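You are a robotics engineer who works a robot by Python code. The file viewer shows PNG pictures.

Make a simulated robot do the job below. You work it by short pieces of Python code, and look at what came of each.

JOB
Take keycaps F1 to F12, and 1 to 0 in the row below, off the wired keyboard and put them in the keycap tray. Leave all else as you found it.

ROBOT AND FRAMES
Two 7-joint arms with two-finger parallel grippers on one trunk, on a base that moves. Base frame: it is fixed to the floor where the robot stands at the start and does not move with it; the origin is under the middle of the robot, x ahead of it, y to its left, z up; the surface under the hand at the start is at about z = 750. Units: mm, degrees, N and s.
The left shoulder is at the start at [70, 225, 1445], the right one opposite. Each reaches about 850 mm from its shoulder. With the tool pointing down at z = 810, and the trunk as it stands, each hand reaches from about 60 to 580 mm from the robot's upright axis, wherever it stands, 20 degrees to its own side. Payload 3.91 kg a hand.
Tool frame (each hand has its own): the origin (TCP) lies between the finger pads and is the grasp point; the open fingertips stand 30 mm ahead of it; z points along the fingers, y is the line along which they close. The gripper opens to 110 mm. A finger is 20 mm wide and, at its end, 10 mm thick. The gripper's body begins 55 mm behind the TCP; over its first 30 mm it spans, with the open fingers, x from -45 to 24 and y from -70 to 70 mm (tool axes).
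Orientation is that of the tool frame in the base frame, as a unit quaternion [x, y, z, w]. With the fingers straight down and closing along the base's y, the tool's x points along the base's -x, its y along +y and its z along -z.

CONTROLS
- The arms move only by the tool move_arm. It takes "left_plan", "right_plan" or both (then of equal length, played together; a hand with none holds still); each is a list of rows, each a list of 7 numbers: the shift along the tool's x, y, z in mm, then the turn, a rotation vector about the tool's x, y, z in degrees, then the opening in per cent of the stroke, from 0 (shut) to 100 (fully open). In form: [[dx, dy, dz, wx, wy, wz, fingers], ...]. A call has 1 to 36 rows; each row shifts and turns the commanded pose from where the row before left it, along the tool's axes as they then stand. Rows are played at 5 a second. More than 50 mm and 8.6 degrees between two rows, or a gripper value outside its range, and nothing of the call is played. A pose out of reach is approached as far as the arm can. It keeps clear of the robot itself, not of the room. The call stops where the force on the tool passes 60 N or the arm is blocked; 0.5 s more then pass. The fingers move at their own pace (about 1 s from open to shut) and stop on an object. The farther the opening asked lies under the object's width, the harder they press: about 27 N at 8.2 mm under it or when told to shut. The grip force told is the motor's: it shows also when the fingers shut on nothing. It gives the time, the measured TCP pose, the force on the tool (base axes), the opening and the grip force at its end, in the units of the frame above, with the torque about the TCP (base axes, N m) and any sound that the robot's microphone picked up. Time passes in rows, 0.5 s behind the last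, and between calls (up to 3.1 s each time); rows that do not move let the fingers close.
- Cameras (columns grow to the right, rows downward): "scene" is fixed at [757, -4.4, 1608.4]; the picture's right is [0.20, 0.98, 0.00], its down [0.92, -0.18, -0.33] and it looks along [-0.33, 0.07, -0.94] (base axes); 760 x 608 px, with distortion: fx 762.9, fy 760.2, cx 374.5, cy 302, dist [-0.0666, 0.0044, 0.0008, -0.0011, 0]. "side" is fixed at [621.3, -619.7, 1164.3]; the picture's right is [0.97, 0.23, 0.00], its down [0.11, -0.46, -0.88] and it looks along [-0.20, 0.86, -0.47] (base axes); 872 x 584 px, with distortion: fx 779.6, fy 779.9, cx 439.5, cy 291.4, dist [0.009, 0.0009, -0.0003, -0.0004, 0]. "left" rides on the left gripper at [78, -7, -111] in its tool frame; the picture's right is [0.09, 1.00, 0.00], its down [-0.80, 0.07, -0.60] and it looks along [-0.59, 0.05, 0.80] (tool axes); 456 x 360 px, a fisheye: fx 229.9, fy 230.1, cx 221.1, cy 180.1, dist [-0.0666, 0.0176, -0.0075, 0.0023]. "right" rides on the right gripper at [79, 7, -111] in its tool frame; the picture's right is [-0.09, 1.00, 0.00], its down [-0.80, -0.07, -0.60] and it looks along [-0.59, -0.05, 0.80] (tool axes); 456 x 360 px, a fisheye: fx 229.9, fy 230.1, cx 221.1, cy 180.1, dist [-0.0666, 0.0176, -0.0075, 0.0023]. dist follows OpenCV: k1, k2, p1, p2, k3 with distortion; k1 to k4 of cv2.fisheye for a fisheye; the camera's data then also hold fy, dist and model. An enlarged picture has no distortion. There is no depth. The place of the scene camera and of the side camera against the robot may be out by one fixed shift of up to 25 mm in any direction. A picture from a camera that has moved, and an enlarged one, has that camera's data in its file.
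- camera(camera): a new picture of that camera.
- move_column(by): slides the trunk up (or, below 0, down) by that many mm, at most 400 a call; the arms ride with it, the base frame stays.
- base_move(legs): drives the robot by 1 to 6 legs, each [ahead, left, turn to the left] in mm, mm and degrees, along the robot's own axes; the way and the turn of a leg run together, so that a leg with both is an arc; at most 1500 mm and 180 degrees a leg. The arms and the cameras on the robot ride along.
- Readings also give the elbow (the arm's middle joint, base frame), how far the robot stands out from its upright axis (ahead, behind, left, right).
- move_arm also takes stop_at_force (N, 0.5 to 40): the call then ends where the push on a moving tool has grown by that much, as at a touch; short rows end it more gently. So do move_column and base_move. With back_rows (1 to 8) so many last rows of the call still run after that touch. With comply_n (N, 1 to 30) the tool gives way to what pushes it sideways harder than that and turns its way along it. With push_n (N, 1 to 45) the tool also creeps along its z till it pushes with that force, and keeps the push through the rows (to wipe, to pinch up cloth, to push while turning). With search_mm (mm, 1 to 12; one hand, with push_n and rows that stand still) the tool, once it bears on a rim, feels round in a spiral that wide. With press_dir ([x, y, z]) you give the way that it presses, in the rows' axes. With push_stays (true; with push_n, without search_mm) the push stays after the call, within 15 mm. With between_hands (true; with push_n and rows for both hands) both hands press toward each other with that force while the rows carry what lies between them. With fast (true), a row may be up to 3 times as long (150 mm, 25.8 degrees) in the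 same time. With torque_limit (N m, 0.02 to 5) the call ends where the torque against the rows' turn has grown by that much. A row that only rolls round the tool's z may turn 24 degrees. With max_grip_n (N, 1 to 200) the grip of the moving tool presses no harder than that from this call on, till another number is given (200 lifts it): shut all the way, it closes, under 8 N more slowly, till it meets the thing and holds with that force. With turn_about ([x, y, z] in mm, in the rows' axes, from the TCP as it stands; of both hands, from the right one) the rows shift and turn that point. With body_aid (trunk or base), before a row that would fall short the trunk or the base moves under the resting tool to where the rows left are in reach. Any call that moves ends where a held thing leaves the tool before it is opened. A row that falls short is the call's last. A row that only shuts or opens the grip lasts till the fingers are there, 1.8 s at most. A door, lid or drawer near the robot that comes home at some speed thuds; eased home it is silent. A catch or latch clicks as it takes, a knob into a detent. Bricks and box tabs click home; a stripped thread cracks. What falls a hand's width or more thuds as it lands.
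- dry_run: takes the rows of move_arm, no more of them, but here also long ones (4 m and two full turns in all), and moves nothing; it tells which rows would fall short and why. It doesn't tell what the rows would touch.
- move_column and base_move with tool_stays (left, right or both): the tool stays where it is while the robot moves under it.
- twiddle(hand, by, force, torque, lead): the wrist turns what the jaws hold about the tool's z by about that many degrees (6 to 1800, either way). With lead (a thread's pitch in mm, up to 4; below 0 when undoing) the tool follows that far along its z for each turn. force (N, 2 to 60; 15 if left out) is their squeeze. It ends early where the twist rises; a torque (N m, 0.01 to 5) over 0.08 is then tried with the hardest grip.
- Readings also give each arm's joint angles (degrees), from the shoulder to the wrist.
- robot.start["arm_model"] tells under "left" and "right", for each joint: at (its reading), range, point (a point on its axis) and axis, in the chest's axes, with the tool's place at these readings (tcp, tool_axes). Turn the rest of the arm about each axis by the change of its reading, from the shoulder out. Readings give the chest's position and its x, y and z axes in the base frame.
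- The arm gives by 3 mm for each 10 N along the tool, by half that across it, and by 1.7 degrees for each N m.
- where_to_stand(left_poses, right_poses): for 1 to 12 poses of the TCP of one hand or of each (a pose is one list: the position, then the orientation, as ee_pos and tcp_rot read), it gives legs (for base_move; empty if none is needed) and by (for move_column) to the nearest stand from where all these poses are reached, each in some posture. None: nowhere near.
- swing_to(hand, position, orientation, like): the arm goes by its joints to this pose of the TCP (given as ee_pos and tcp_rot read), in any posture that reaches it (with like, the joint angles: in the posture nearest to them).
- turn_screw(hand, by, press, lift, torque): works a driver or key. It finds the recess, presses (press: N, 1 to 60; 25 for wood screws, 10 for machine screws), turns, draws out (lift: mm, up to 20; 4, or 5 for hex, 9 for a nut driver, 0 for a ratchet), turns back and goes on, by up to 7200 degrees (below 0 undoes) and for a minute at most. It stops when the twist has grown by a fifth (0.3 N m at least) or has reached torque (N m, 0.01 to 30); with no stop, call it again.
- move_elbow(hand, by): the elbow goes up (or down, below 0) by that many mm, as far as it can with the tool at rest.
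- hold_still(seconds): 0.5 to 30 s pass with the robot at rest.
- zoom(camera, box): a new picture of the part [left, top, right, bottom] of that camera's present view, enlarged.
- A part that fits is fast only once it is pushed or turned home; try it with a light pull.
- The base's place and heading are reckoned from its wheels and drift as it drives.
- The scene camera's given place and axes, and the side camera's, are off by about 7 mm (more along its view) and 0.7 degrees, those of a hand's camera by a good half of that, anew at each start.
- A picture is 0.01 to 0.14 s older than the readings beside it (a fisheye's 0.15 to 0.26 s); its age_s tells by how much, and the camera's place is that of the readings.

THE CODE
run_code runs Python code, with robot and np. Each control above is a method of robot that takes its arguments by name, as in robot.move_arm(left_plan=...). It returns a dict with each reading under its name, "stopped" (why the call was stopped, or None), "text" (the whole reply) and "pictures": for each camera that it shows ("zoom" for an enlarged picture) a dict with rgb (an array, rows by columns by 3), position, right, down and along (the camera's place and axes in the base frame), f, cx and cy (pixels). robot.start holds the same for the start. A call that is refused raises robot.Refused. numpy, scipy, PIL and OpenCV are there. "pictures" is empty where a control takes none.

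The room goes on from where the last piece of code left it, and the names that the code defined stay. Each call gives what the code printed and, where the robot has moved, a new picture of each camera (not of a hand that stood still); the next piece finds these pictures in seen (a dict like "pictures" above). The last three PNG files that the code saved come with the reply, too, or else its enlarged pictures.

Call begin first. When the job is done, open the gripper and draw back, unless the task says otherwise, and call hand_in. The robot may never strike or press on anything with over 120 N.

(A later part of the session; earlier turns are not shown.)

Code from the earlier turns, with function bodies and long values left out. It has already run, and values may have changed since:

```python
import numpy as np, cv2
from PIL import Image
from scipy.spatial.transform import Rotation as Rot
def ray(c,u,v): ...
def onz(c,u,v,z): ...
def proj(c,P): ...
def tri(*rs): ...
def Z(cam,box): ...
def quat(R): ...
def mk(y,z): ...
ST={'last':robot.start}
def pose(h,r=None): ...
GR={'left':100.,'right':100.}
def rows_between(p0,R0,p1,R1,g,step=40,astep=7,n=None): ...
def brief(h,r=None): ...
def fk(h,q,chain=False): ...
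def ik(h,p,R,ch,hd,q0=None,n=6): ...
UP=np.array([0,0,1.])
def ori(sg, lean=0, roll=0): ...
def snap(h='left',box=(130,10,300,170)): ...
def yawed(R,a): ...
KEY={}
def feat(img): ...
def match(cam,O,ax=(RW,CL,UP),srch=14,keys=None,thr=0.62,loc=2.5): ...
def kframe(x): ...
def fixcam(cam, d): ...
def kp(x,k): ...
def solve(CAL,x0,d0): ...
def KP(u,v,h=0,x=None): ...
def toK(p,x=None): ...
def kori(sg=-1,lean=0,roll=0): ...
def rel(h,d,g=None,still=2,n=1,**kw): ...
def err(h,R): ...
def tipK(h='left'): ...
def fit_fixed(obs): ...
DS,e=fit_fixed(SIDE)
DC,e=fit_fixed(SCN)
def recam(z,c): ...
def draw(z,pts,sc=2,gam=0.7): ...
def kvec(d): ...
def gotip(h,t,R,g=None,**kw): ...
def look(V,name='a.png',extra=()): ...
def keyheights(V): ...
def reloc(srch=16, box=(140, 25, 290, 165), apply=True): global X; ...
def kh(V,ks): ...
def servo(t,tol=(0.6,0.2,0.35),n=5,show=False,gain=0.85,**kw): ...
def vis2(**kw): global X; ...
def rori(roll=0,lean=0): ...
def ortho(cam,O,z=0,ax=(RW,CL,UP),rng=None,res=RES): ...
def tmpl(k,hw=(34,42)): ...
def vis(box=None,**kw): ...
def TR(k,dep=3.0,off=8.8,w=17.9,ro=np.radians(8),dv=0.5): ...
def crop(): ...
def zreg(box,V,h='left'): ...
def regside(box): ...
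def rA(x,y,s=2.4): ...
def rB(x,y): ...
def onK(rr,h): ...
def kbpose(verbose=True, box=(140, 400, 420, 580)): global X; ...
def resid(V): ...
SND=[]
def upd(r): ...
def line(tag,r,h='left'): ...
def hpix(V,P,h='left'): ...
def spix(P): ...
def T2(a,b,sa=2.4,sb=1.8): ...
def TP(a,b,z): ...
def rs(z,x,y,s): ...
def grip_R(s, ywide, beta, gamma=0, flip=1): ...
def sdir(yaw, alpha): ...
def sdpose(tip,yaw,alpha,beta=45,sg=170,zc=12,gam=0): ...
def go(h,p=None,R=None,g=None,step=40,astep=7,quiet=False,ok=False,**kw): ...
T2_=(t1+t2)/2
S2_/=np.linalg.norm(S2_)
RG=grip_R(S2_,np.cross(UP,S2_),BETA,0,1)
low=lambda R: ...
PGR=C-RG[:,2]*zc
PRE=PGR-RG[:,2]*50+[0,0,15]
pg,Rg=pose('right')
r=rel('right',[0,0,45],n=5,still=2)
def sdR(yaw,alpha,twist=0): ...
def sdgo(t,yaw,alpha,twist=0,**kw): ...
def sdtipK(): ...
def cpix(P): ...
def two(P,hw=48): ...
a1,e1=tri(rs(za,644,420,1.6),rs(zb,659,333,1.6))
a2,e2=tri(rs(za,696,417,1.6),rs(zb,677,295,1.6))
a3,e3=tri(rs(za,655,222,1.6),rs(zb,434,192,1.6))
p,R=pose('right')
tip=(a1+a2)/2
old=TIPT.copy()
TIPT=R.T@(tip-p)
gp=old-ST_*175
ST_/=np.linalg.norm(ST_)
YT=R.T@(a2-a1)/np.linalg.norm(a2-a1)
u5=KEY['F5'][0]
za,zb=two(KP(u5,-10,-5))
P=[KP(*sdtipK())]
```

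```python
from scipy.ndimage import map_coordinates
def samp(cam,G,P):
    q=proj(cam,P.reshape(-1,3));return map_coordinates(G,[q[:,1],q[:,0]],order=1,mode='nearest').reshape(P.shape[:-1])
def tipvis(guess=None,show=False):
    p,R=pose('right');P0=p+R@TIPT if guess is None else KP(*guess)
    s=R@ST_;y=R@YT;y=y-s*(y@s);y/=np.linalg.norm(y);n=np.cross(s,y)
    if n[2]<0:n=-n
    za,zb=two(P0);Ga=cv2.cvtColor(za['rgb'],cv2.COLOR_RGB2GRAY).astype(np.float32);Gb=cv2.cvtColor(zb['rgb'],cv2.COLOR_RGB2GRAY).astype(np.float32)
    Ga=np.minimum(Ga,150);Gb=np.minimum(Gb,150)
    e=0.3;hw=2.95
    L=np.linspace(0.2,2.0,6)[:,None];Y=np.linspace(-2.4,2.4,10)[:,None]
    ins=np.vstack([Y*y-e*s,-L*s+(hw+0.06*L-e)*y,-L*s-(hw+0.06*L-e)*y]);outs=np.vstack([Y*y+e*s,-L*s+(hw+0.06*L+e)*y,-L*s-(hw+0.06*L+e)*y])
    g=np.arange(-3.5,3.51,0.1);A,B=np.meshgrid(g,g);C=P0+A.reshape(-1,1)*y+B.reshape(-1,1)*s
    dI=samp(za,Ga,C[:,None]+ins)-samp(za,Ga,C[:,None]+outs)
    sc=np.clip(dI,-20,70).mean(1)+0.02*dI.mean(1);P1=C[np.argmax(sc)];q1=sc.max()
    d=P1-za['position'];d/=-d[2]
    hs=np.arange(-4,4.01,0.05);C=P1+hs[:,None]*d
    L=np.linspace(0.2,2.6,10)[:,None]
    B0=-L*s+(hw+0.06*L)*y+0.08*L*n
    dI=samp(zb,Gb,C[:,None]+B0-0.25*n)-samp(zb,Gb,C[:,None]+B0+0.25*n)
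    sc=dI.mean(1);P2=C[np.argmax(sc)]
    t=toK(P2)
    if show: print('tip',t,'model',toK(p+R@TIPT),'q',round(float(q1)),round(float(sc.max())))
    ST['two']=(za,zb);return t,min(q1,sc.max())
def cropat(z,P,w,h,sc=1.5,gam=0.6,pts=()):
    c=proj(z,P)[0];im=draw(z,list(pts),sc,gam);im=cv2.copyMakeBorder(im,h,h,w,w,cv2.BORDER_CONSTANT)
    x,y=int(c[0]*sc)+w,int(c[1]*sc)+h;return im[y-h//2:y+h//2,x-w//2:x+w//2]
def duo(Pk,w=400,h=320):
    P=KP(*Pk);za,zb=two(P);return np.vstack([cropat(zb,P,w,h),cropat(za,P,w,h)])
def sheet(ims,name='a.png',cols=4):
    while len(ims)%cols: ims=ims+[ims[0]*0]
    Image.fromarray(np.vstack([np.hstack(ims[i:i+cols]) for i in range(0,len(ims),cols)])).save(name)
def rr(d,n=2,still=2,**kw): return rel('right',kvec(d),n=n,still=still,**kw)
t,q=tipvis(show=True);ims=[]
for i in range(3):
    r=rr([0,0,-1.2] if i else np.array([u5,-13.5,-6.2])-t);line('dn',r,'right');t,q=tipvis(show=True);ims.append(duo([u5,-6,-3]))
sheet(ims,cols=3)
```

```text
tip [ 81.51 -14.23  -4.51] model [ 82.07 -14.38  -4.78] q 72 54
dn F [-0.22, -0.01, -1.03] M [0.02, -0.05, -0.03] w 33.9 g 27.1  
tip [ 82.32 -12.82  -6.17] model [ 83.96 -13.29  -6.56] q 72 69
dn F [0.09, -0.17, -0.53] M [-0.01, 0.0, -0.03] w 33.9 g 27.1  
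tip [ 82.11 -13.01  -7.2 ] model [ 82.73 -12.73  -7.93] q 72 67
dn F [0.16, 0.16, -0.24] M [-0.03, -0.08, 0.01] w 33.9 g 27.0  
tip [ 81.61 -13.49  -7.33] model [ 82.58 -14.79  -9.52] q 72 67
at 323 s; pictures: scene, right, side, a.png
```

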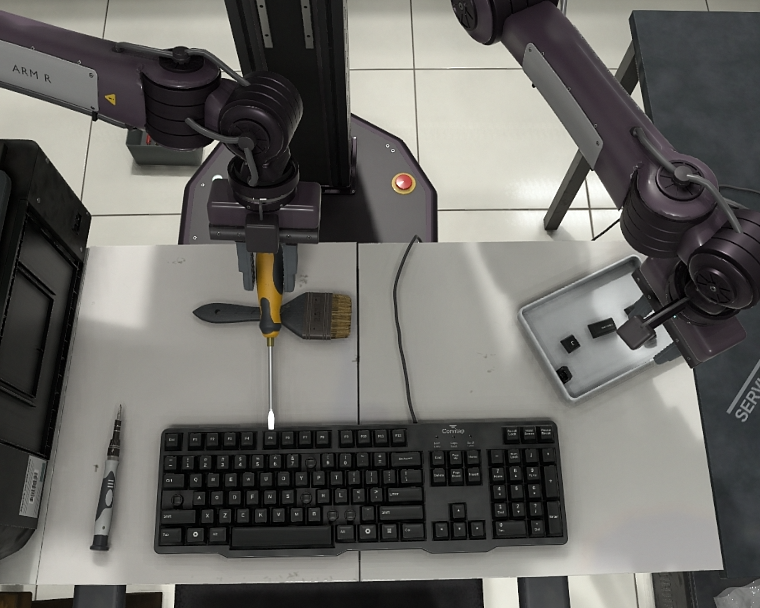

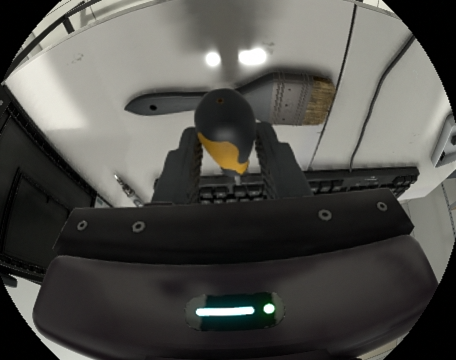

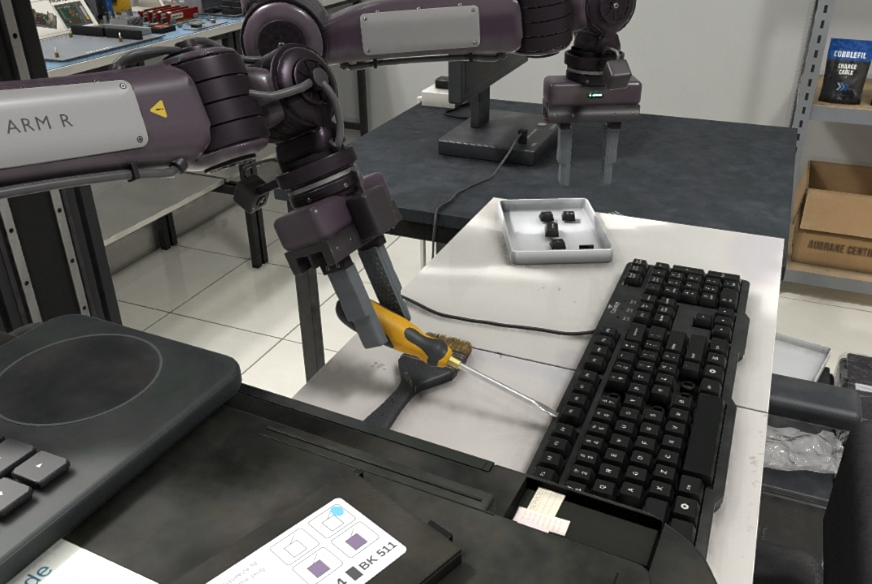

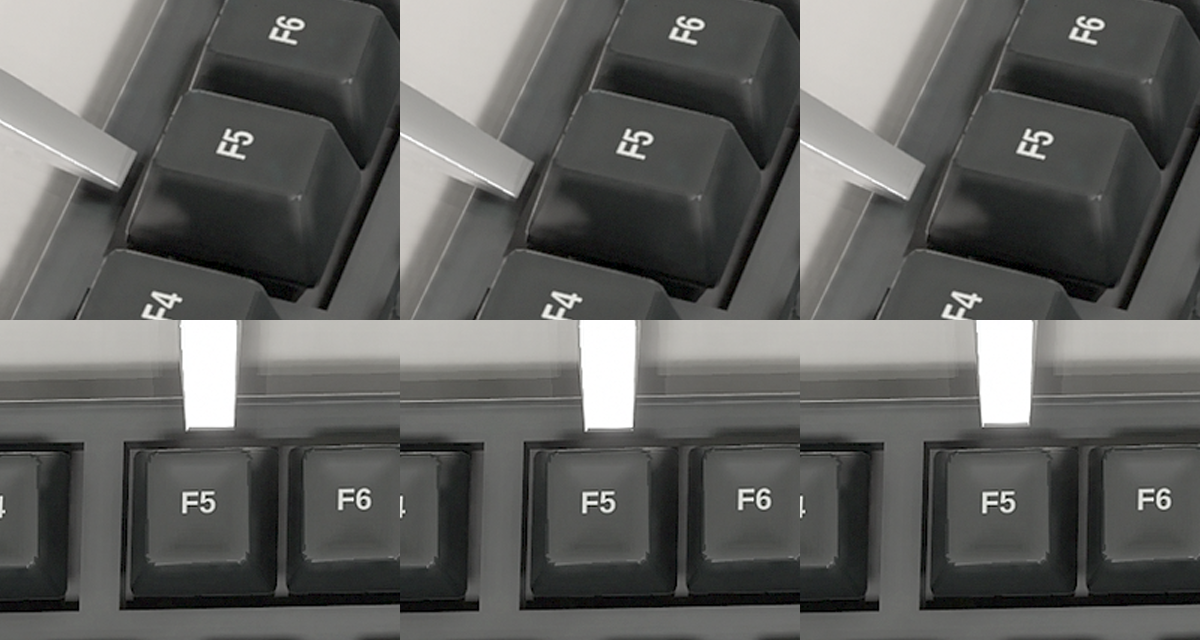

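```python
ims=[]
for i in range(4):
    r=rr([0,1.3,-0.35]);line('fw',r,'right');t,q=tipvis(show=True);ims.append(duo([u5,-6,-3]))
sheet(ims);kbpose()
```

```text
fw F [-0.25, 0.01, -0.3] M [-0.02, -0.15, 0.01] w 33.9 g 27.0  
tip [ 81.37 -12.36  -7.28] model [ 81.83 -13.25  -8.9 ] q 72 62
fw F [-1.01, 0.47, -0.25] M [0.06, 0.07, -0.02] w 33.9 g 26.5  
tip [ 81.41 -12.    -7.12] model [ 82.76 -12.43  -8.95] q 72 60
fw F [-0.89, 0.21, -0.28] M [0.04, 0.04, 0.02] w 33.9 g 27.1  
tip [ 81.19 -11.04  -6.84] model [ 82.38 -10.13  -9.63] q 72 61
fw F [-1.73, 0.92, -0.08] M [0.01, -0.03, 0.01] w 33.9 g 26.4  
tip [ 81.12 -10.25  -7.08] model [ 79.99 -10.29  -9.6 ] q 72 59
kb 54 [ 2.2  -0.64  0.34] 0.17 off start [-1.75  8.01] [-2.1  -8.51]
at 327 s; pictures: scene, right, side, a.png
```

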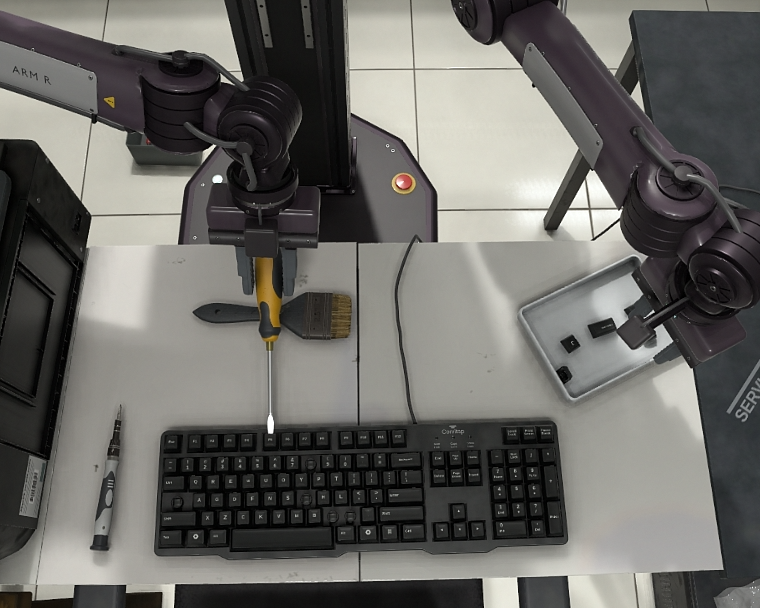

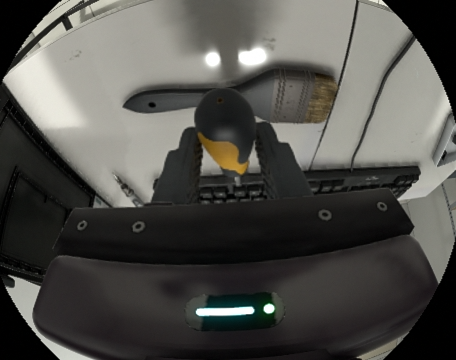

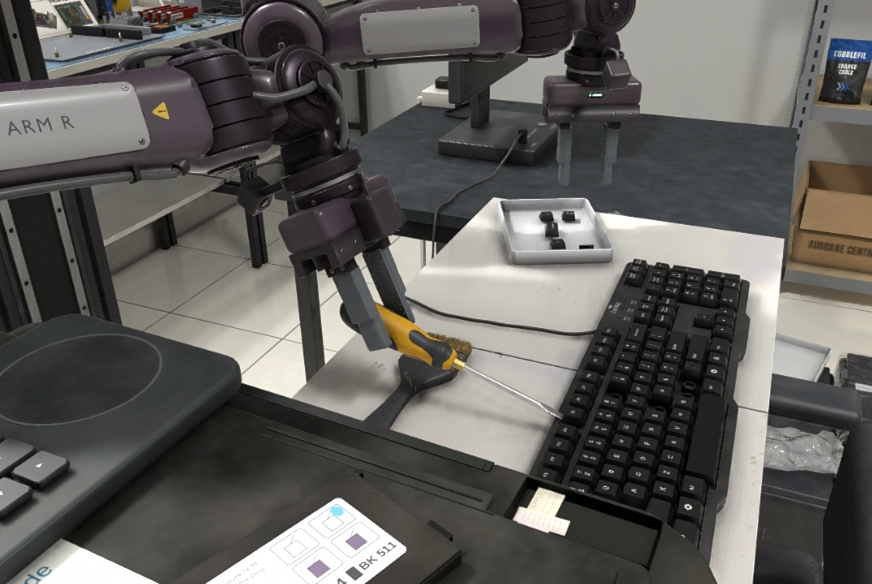

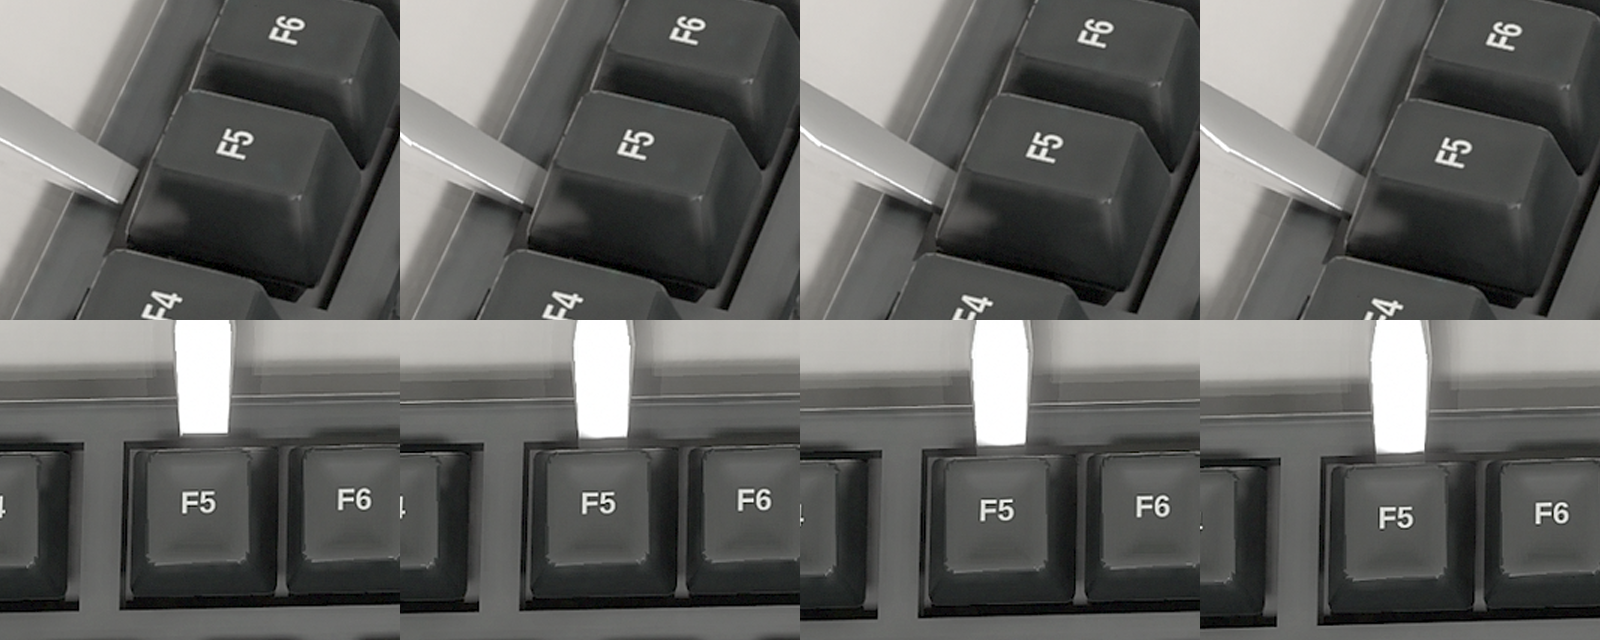

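```python
rr([0,-5,6],n=3,still=0)
sdgo([u5,-16,-1],0,48,step=10,astep=5);rel('right',[0,0,0],still=3);print(ST['last']['right_joint angles'],ST['last']['right_elbow'])
t,q=tipvis(show=True);ims=[duo([u5,-6,-3])]
r=rr(np.array([u5,-13.0,-6.5])-t);t,q=tipvis(show=True);ims.append(duo([u5,-6,-3]))
r=rr(np.array([u5,-12.0,-7.9])-t);line('dn',r,'right');t,q=tipvis(show=True);ims.append(duo([u5,-6,-3]))
sheet(ims,cols=3)
```

```text
right t 330.7 p [466.7, -78.5, 919.7] F [-0.2, -0.9, -1.2] M [0.02, 0.0, 0.0] w 33.9 g 27.2 stop None
[8.6, -6.7, -35.1, 97.7, -0.6, -114.1, 34.9] [162.4, -214.3, 1015.5]
tip [ 81.98 -15.63  -3.85] model [ 84.4  -17.09   0.56] q 61 18
tip [ 83.03 -11.67  -2.07] model [ 84.31 -13.12  -2.52] q 48 38
dn F [0.12, -0.32, -1.33] M [0.01, -0.02, 0.01] w 33.9 g 27.2  
tip [ 86.86 -15.76  -3.79] model [ 82.85 -15.07  -9.33] q 21 6
at 333 s; pictures: scene, right, side, a.png
```

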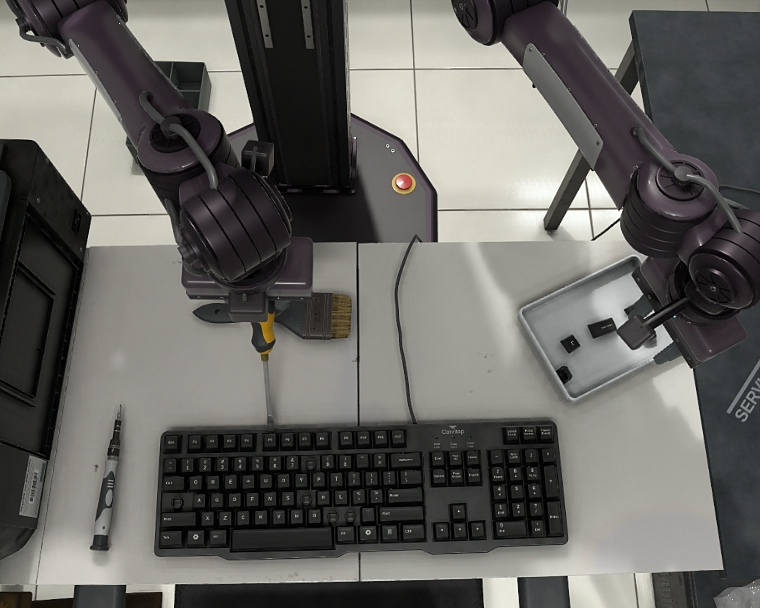

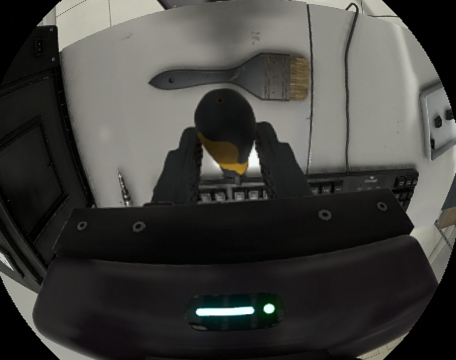

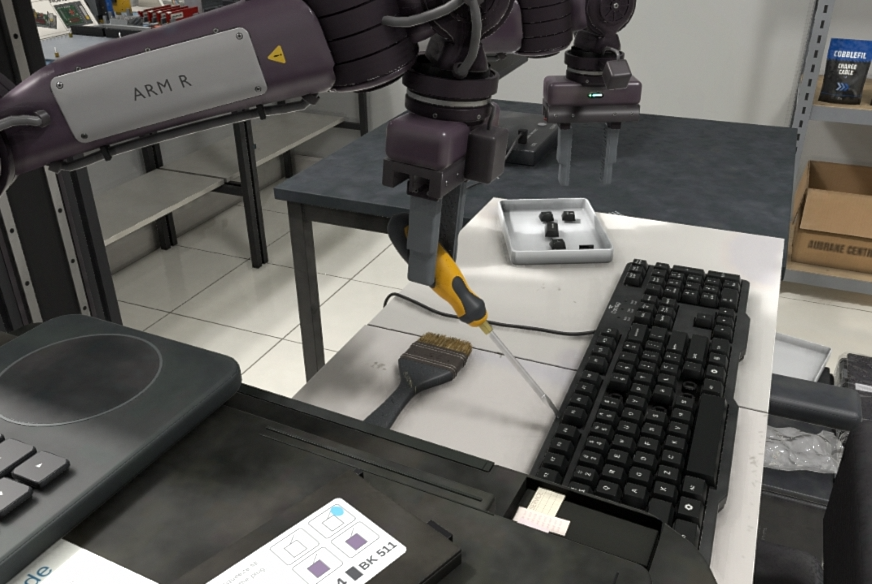

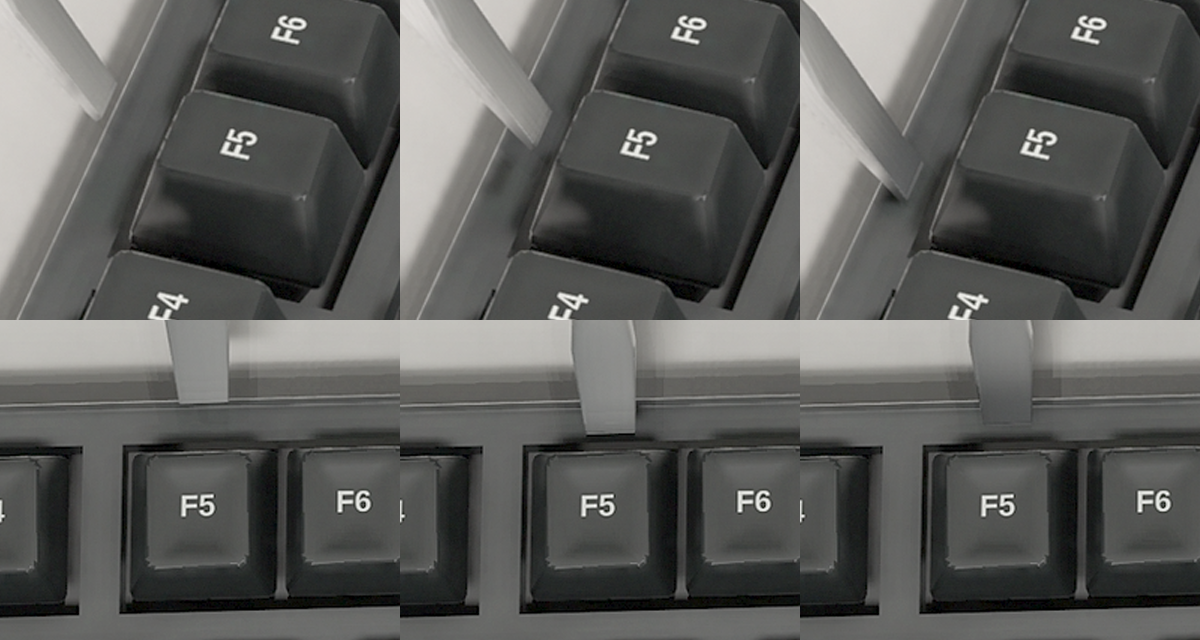

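```python
ims=[]
for d in ([0,1.6,0],[0,1.4,-0.3],[0,1.0,-0.9],[0,0.9,-1.0]):
    r=rr(d);line('fw',r,'right');print(sdtipK());ims.append(duo([u5,-6,-3]))
sheet(ims);kbpose()
```

```text
fw F [-0.12, 0.36, 0.07] M [-0.02, -0.06, -0.01] w 33.9 g 26.7  
[ 83.74 -12.53  -8.96]
fw F [0.07, -0.06, -0.92] M [-0.02, -0.03, 0.0] w 33.9 g 26.9  
[ 81.33 -11.29  -9.2 ]
fw F [-0.48, 0.48, -0.98] M [0.06, 0.15, -0.03] w 33.9 g 26.3  
[ 81.92 -10.25 -10.01]
fw F [-1.2, -0.14, -0.54] M [0.03, 0.16, 0.02] w 33.9 g 27.1  
[ 81.89  -9.91 -10.82]
kb 54 [ 0.39 -0.11  0.06] 0.18 off start [-1.78  8.42] [-2.14 -8.51]
at 337 s; pictures: scene, right, side, a.png
```

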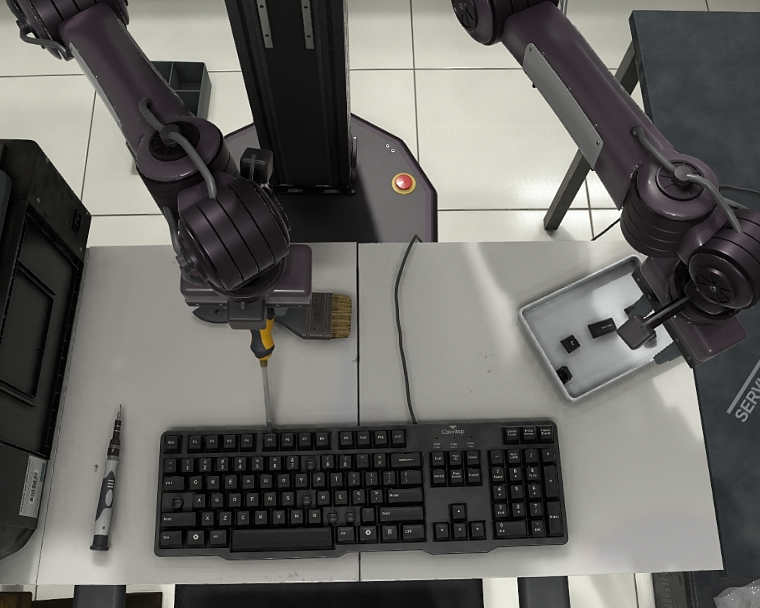

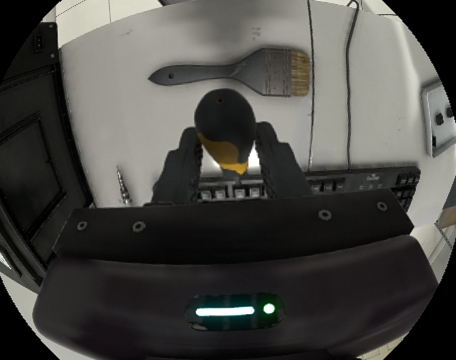

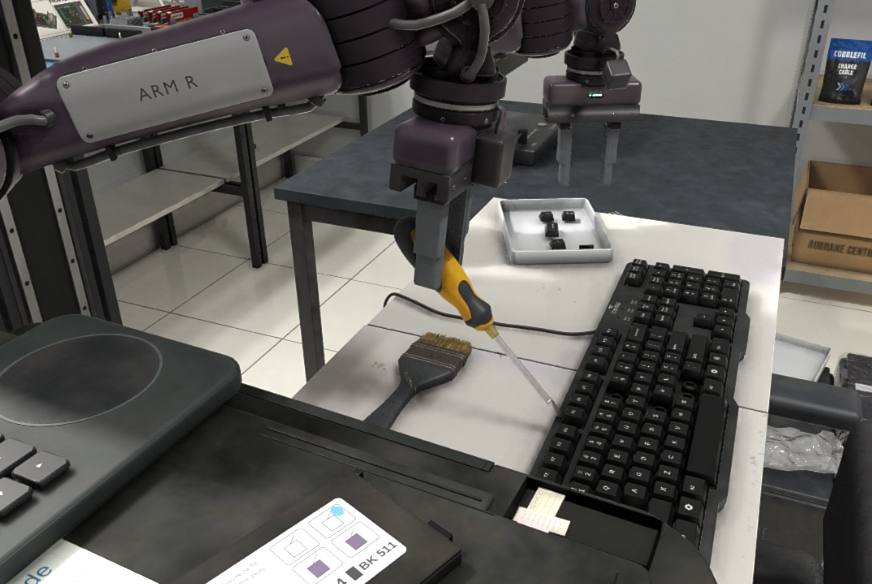

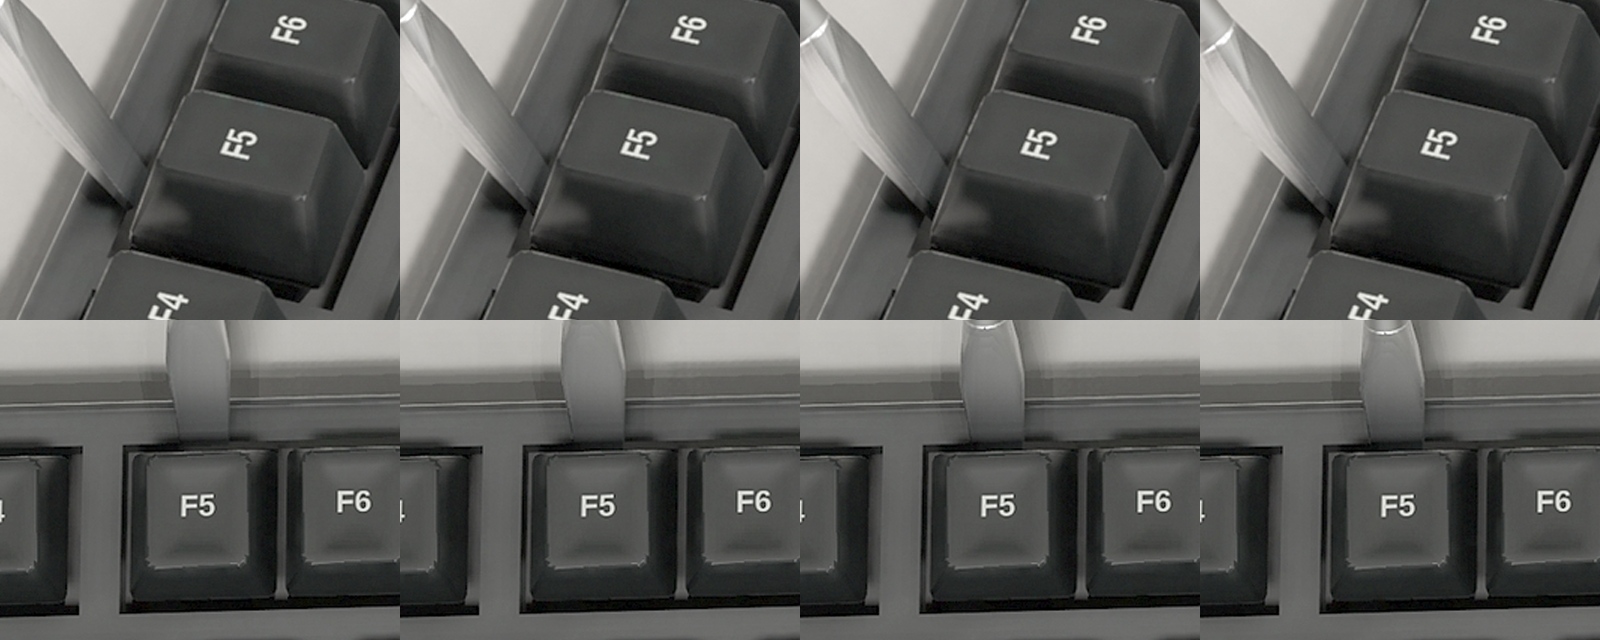

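```python
def lever(da,dK=(0,0,0),back=2.5,n=None,still=2,**kw):
    p,R=pose('right');piv=TIPT-ST_*back
    s=R@ST_;ax=np.cross(UP,s);ax/=np.linalg.norm(ax)   # positive turn about ax tips the shaft down
    n=n or int(np.ceil(abs(da)/2.0));rv=R.T@ax*(da/n);rows=[];Rk=R.copy()
    for i in range(n):
        rows.append([*map(float,Rk.T@kvec(dK)/n),*map(float,rv),0.]);Rk=Rk@Rot.from_rotvec(rv,degrees=True).as_matrix()
    rows+=[[0,0,0,0,0,0,0.]]*still
    return upd(robot.move_arm(right_plan=rows,turn_about=[float(x) for x in piv],**kw))
def alpha(): return float(np.degrees(np.arcsin(-(pose('right')[1]@ST_)[2])))
ims=[]
for i in range(4):
    r=lever(-8);line('lev %.1f'%alpha(),r,'right');print(sdtipK());ims.append(duo([u5,-6,-3]))
    if any('pop' in l for t_,l in SND if t_==r['time']): break
sheet(ims);kbpose()
```

```text
>> 338.7 heard: pop
lev 39.5 F [0.27, -0.11, -0.2] M [-0.01, -0.17, 0.03] w 33.9 g 27.1  
[ 83.24  -9.67 -10.45]
kb 54 [ 0.19 -0.04  0.03] 0.23 off start [-1.79  8.61] [-2.15 -8.5 ]
at 339 s; pictures: scene, right, side, a.png
```

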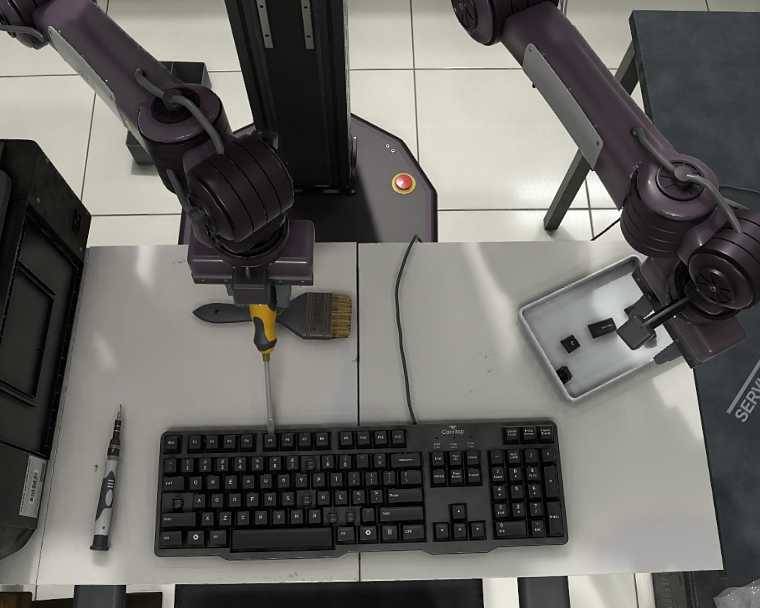

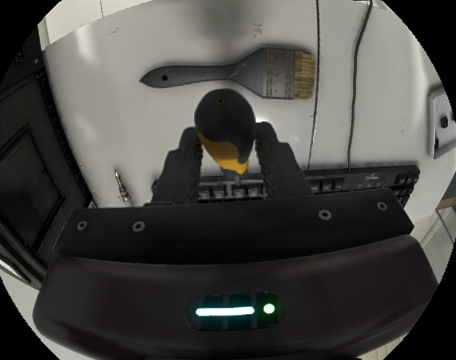

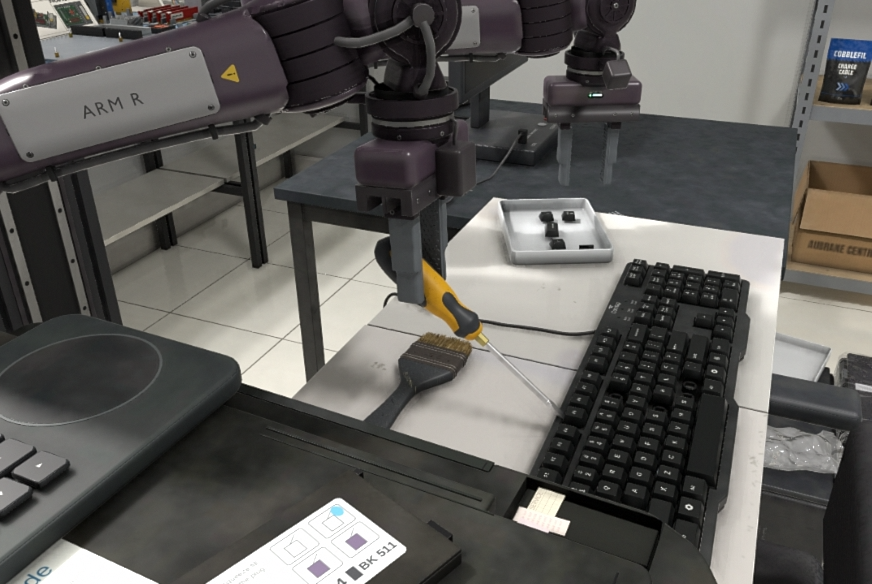

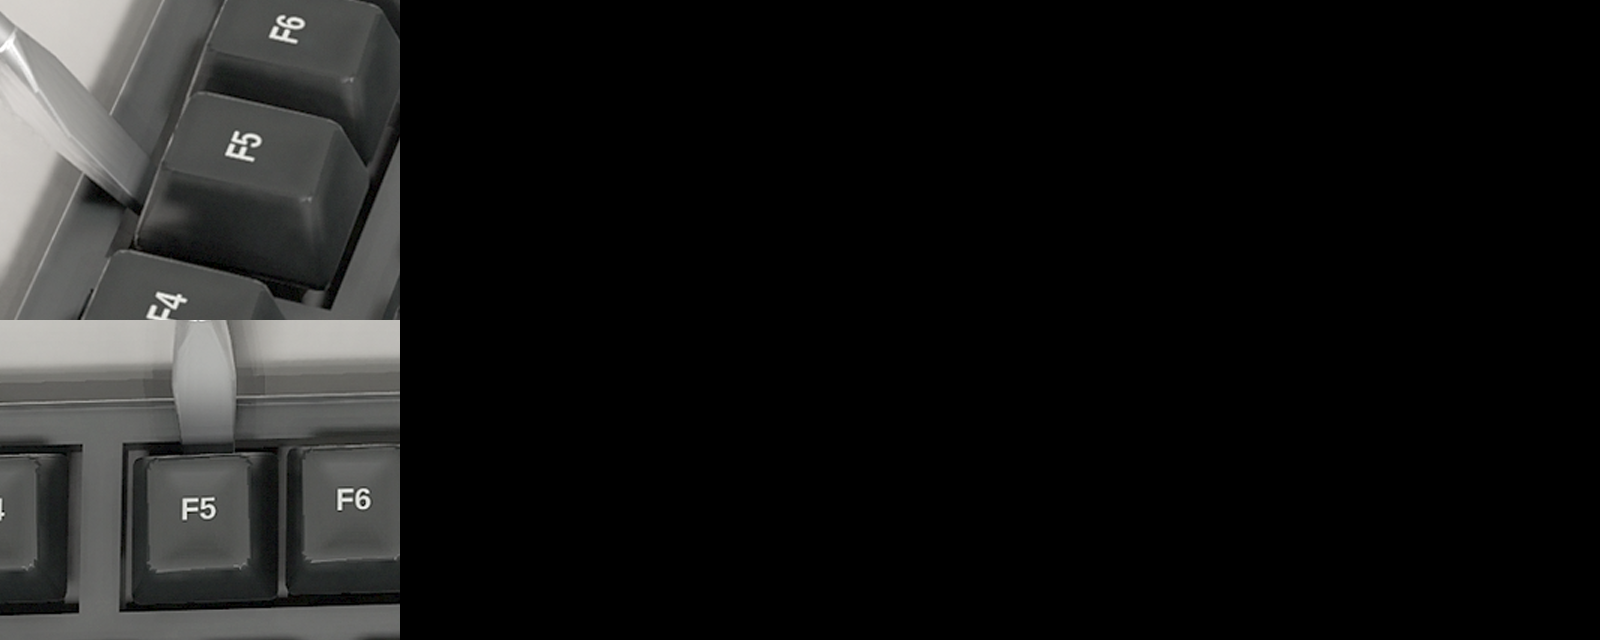

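```python
ims=[]
for da,d in ((-11,[0,0,0.7]),(-11,[0,0,1.0]),(0,[0,0.3,1.8]),(0,[0,0.6,1.8])):
    r=lever(da,d,n=6 if da else 3);line('lev %.1f'%alpha(),r,'right');print(sdtipK());ims.append(duo([u5,-4,0]))
sheet(ims)
```

```text
lev 28.9 F [-0.08, 0.09, -0.55] M [-0.01, 0.01, -0.04] w 33.9 g 27.2  
[ 82.52 -10.96  -9.28]
lev 17.9 F [0.0, 0.3, -0.98] M [-0.02, -0.02, -0.01] w 33.9 g 26.7  
[82.59 -9.58 -6.89]
lev 17.9 F [0.09, -0.19, -0.53] M [0.01, 0.03, 0.01] w 33.9 g 26.5  
[82.55 -7.97 -6.02]
lev 17.9 F [-0.05, -0.4, -0.69] M [-0.05, 0.0, 0.03] w 33.9 g 26.7  
[82.87 -8.6  -4.4 ]
at 345 s; pictures: scene, right, side, a.png
```

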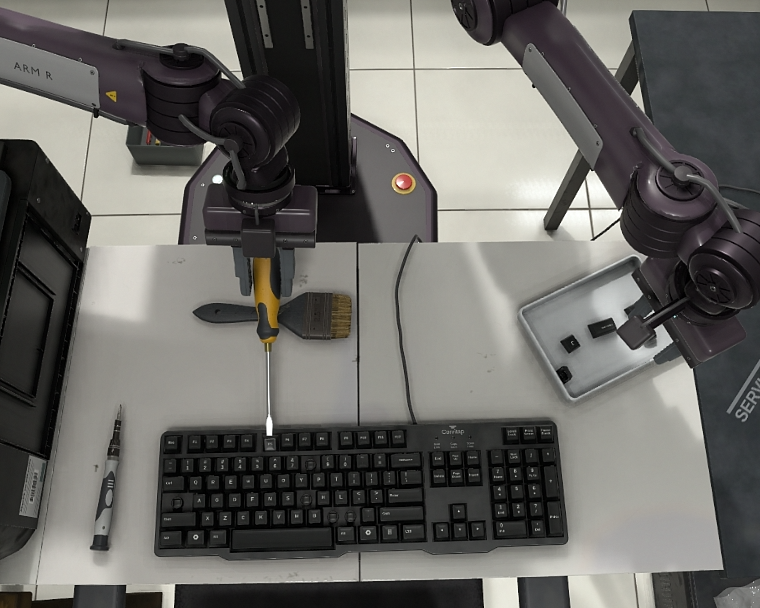

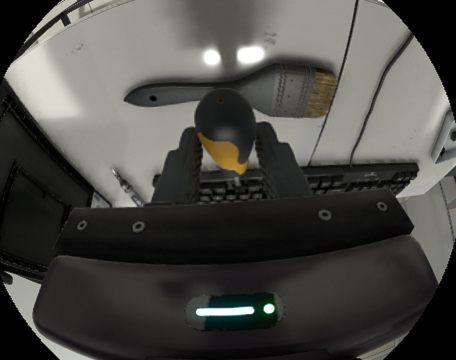

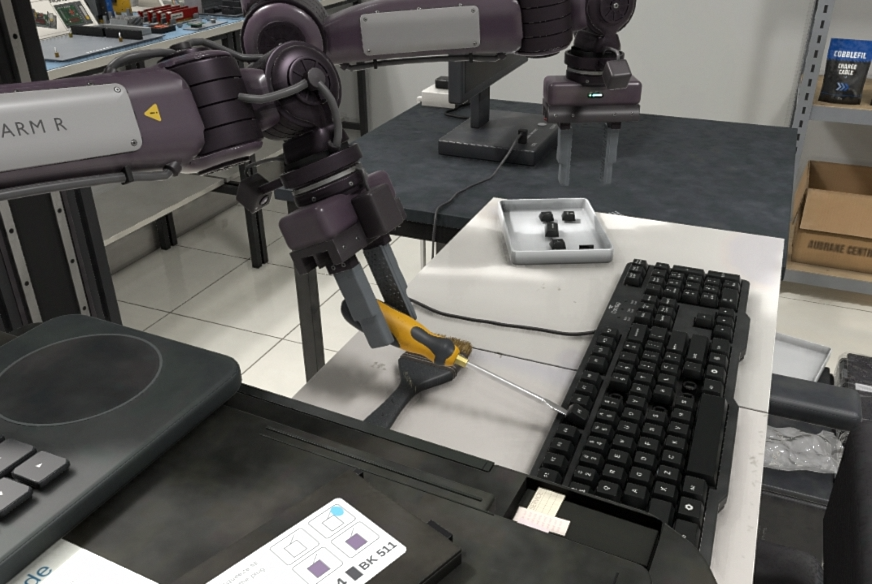

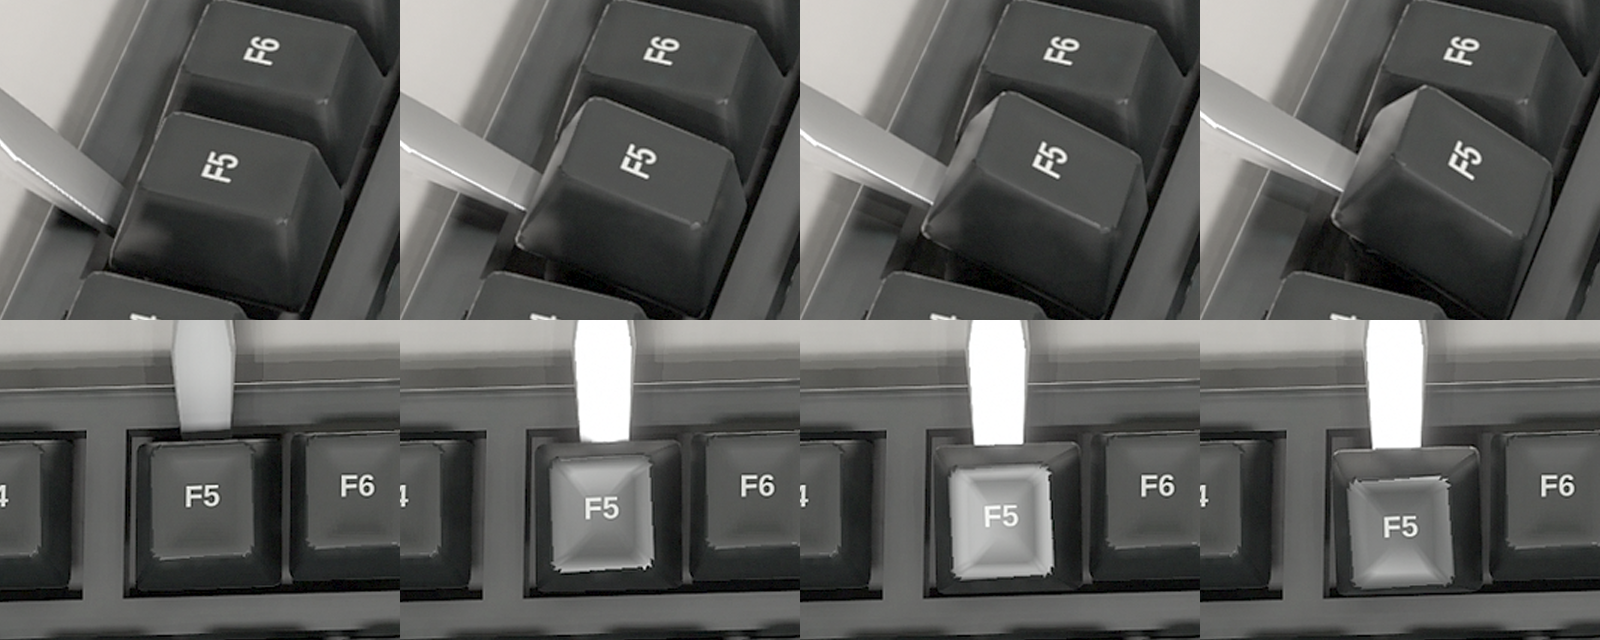

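```python
ims=[]
for d in ([0,1.3,1.8],[0,1.5,1.8],[0,1.7,1.6],[0,1.9,1.4]):
    r=rr(d,n=3);line('up',r,'right');print(sdtipK());ims.append(duo([u5,0,2]))
sheet(ims);kbpose()
```

```text
up F [0.13, -0.06, -0.67] M [0.0, 0.0, -0.02] w 33.9 g 26.8  
[82.74 -8.19 -2.5 ]
up F [0.07, 0.03, -0.55] M [-0.02, 0.0, -0.03] w 33.9 g 26.7  
[83.08 -5.53  0.37]
up F [0.15, 0.08, -0.81] M [0.0, 0.0, 0.03] w 33.9 g 27.1  
[81.67 -4.8   0.72]
up F [0.01, -0.01, -0.83] M [0.01, 0.04, 0.02] w 33.9 g 27.0  
[83.82 -1.5   2.14]
kb 53 [-0.01 -0.    0.  ] 0.18 off start [-1.79  8.61] [-2.16 -8.51]
at 350 s; pictures: scene, right, side, a.png
```

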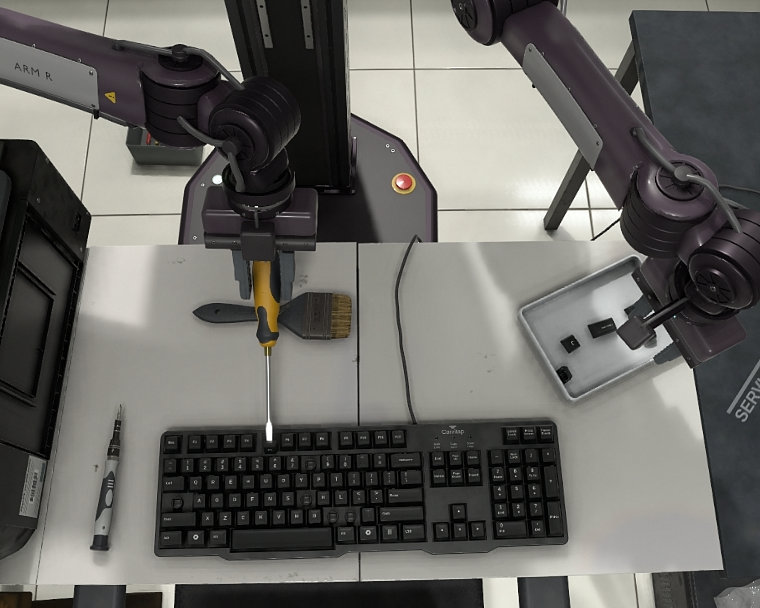

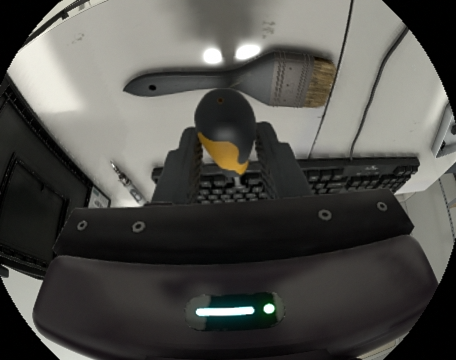

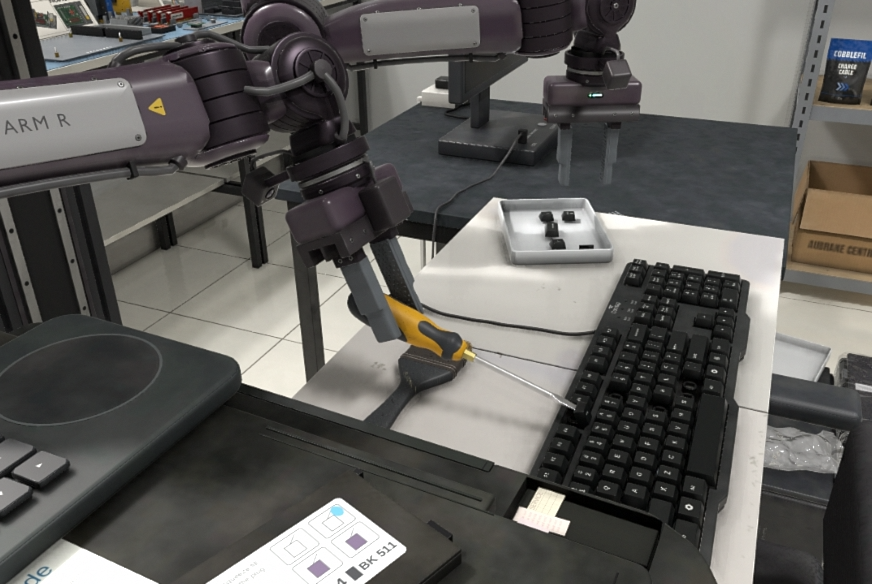

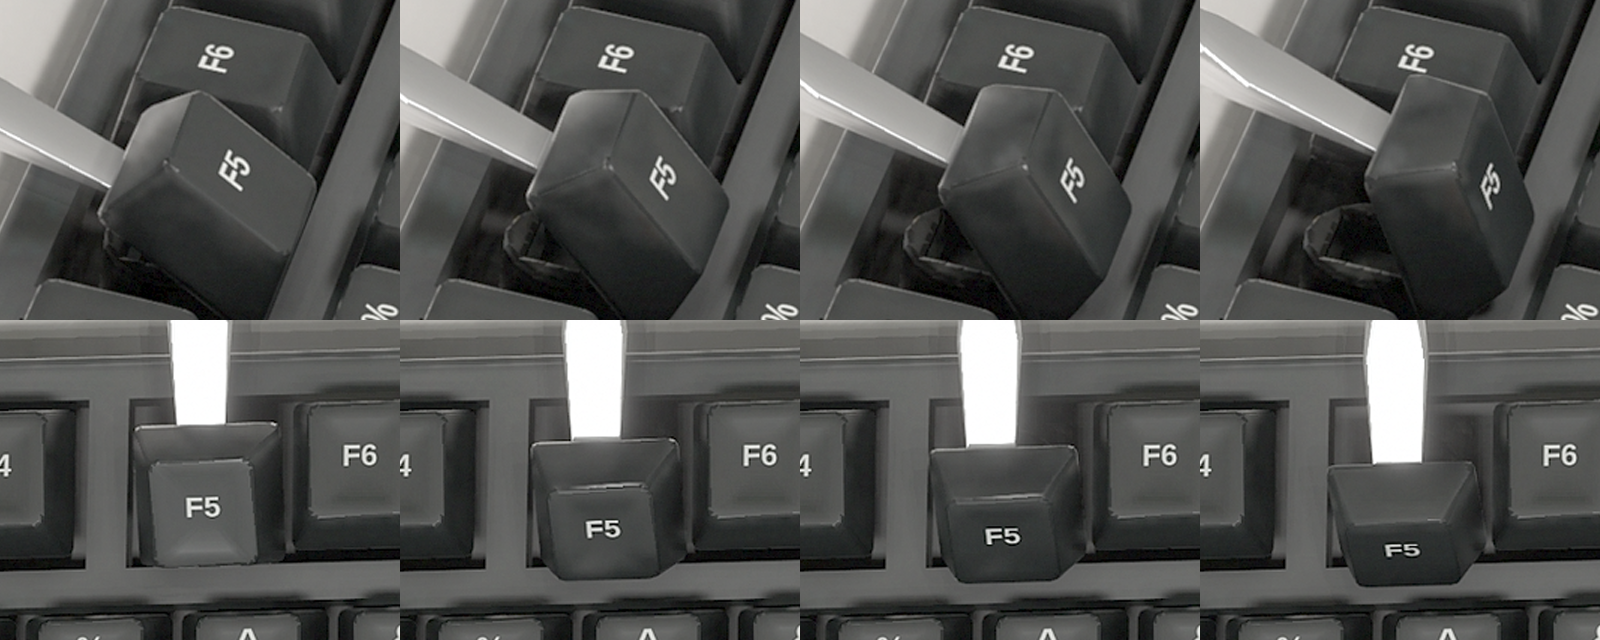

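```python
ims=[]
for d in ([0,2,1.0],[0,2,0.5],[0,2,0.2],[0,-10,2]):
    r=rr(d,n=3);line('up',r,'right');print(sdtipK());ims.append(duo([u5,4,2]))
sheet(ims);kbpose()
```

```text
up F [0.2, -0.23, -0.76] M [-0.01, -0.01, 0.06] w 33.9 g 27.5  
[83.62 -1.47  3.01]
up F [-0.1, -0.01, -1.05] M [-0.02, 0.02, 0.02] w 33.9 g 27.0  
[82.35  3.23  3.94]
up F [-0.12, 0.0, -0.17] M [0.01, 0.04, 0.01] w 33.9 g 27.1  
[82.18  4.12  3.45]
up F [-0.43, 0.21, -1.55] M [0.04, -0.02, 0.01] w 33.9 g 26.7  
[82.85 -6.43  6.88]
kb 54 [ 0.01  0.   -0.  ] 0.23 off start [-1.79  8.61] [-2.15 -8.51]
at 354 s; pictures: scene, right, side, a.png
```

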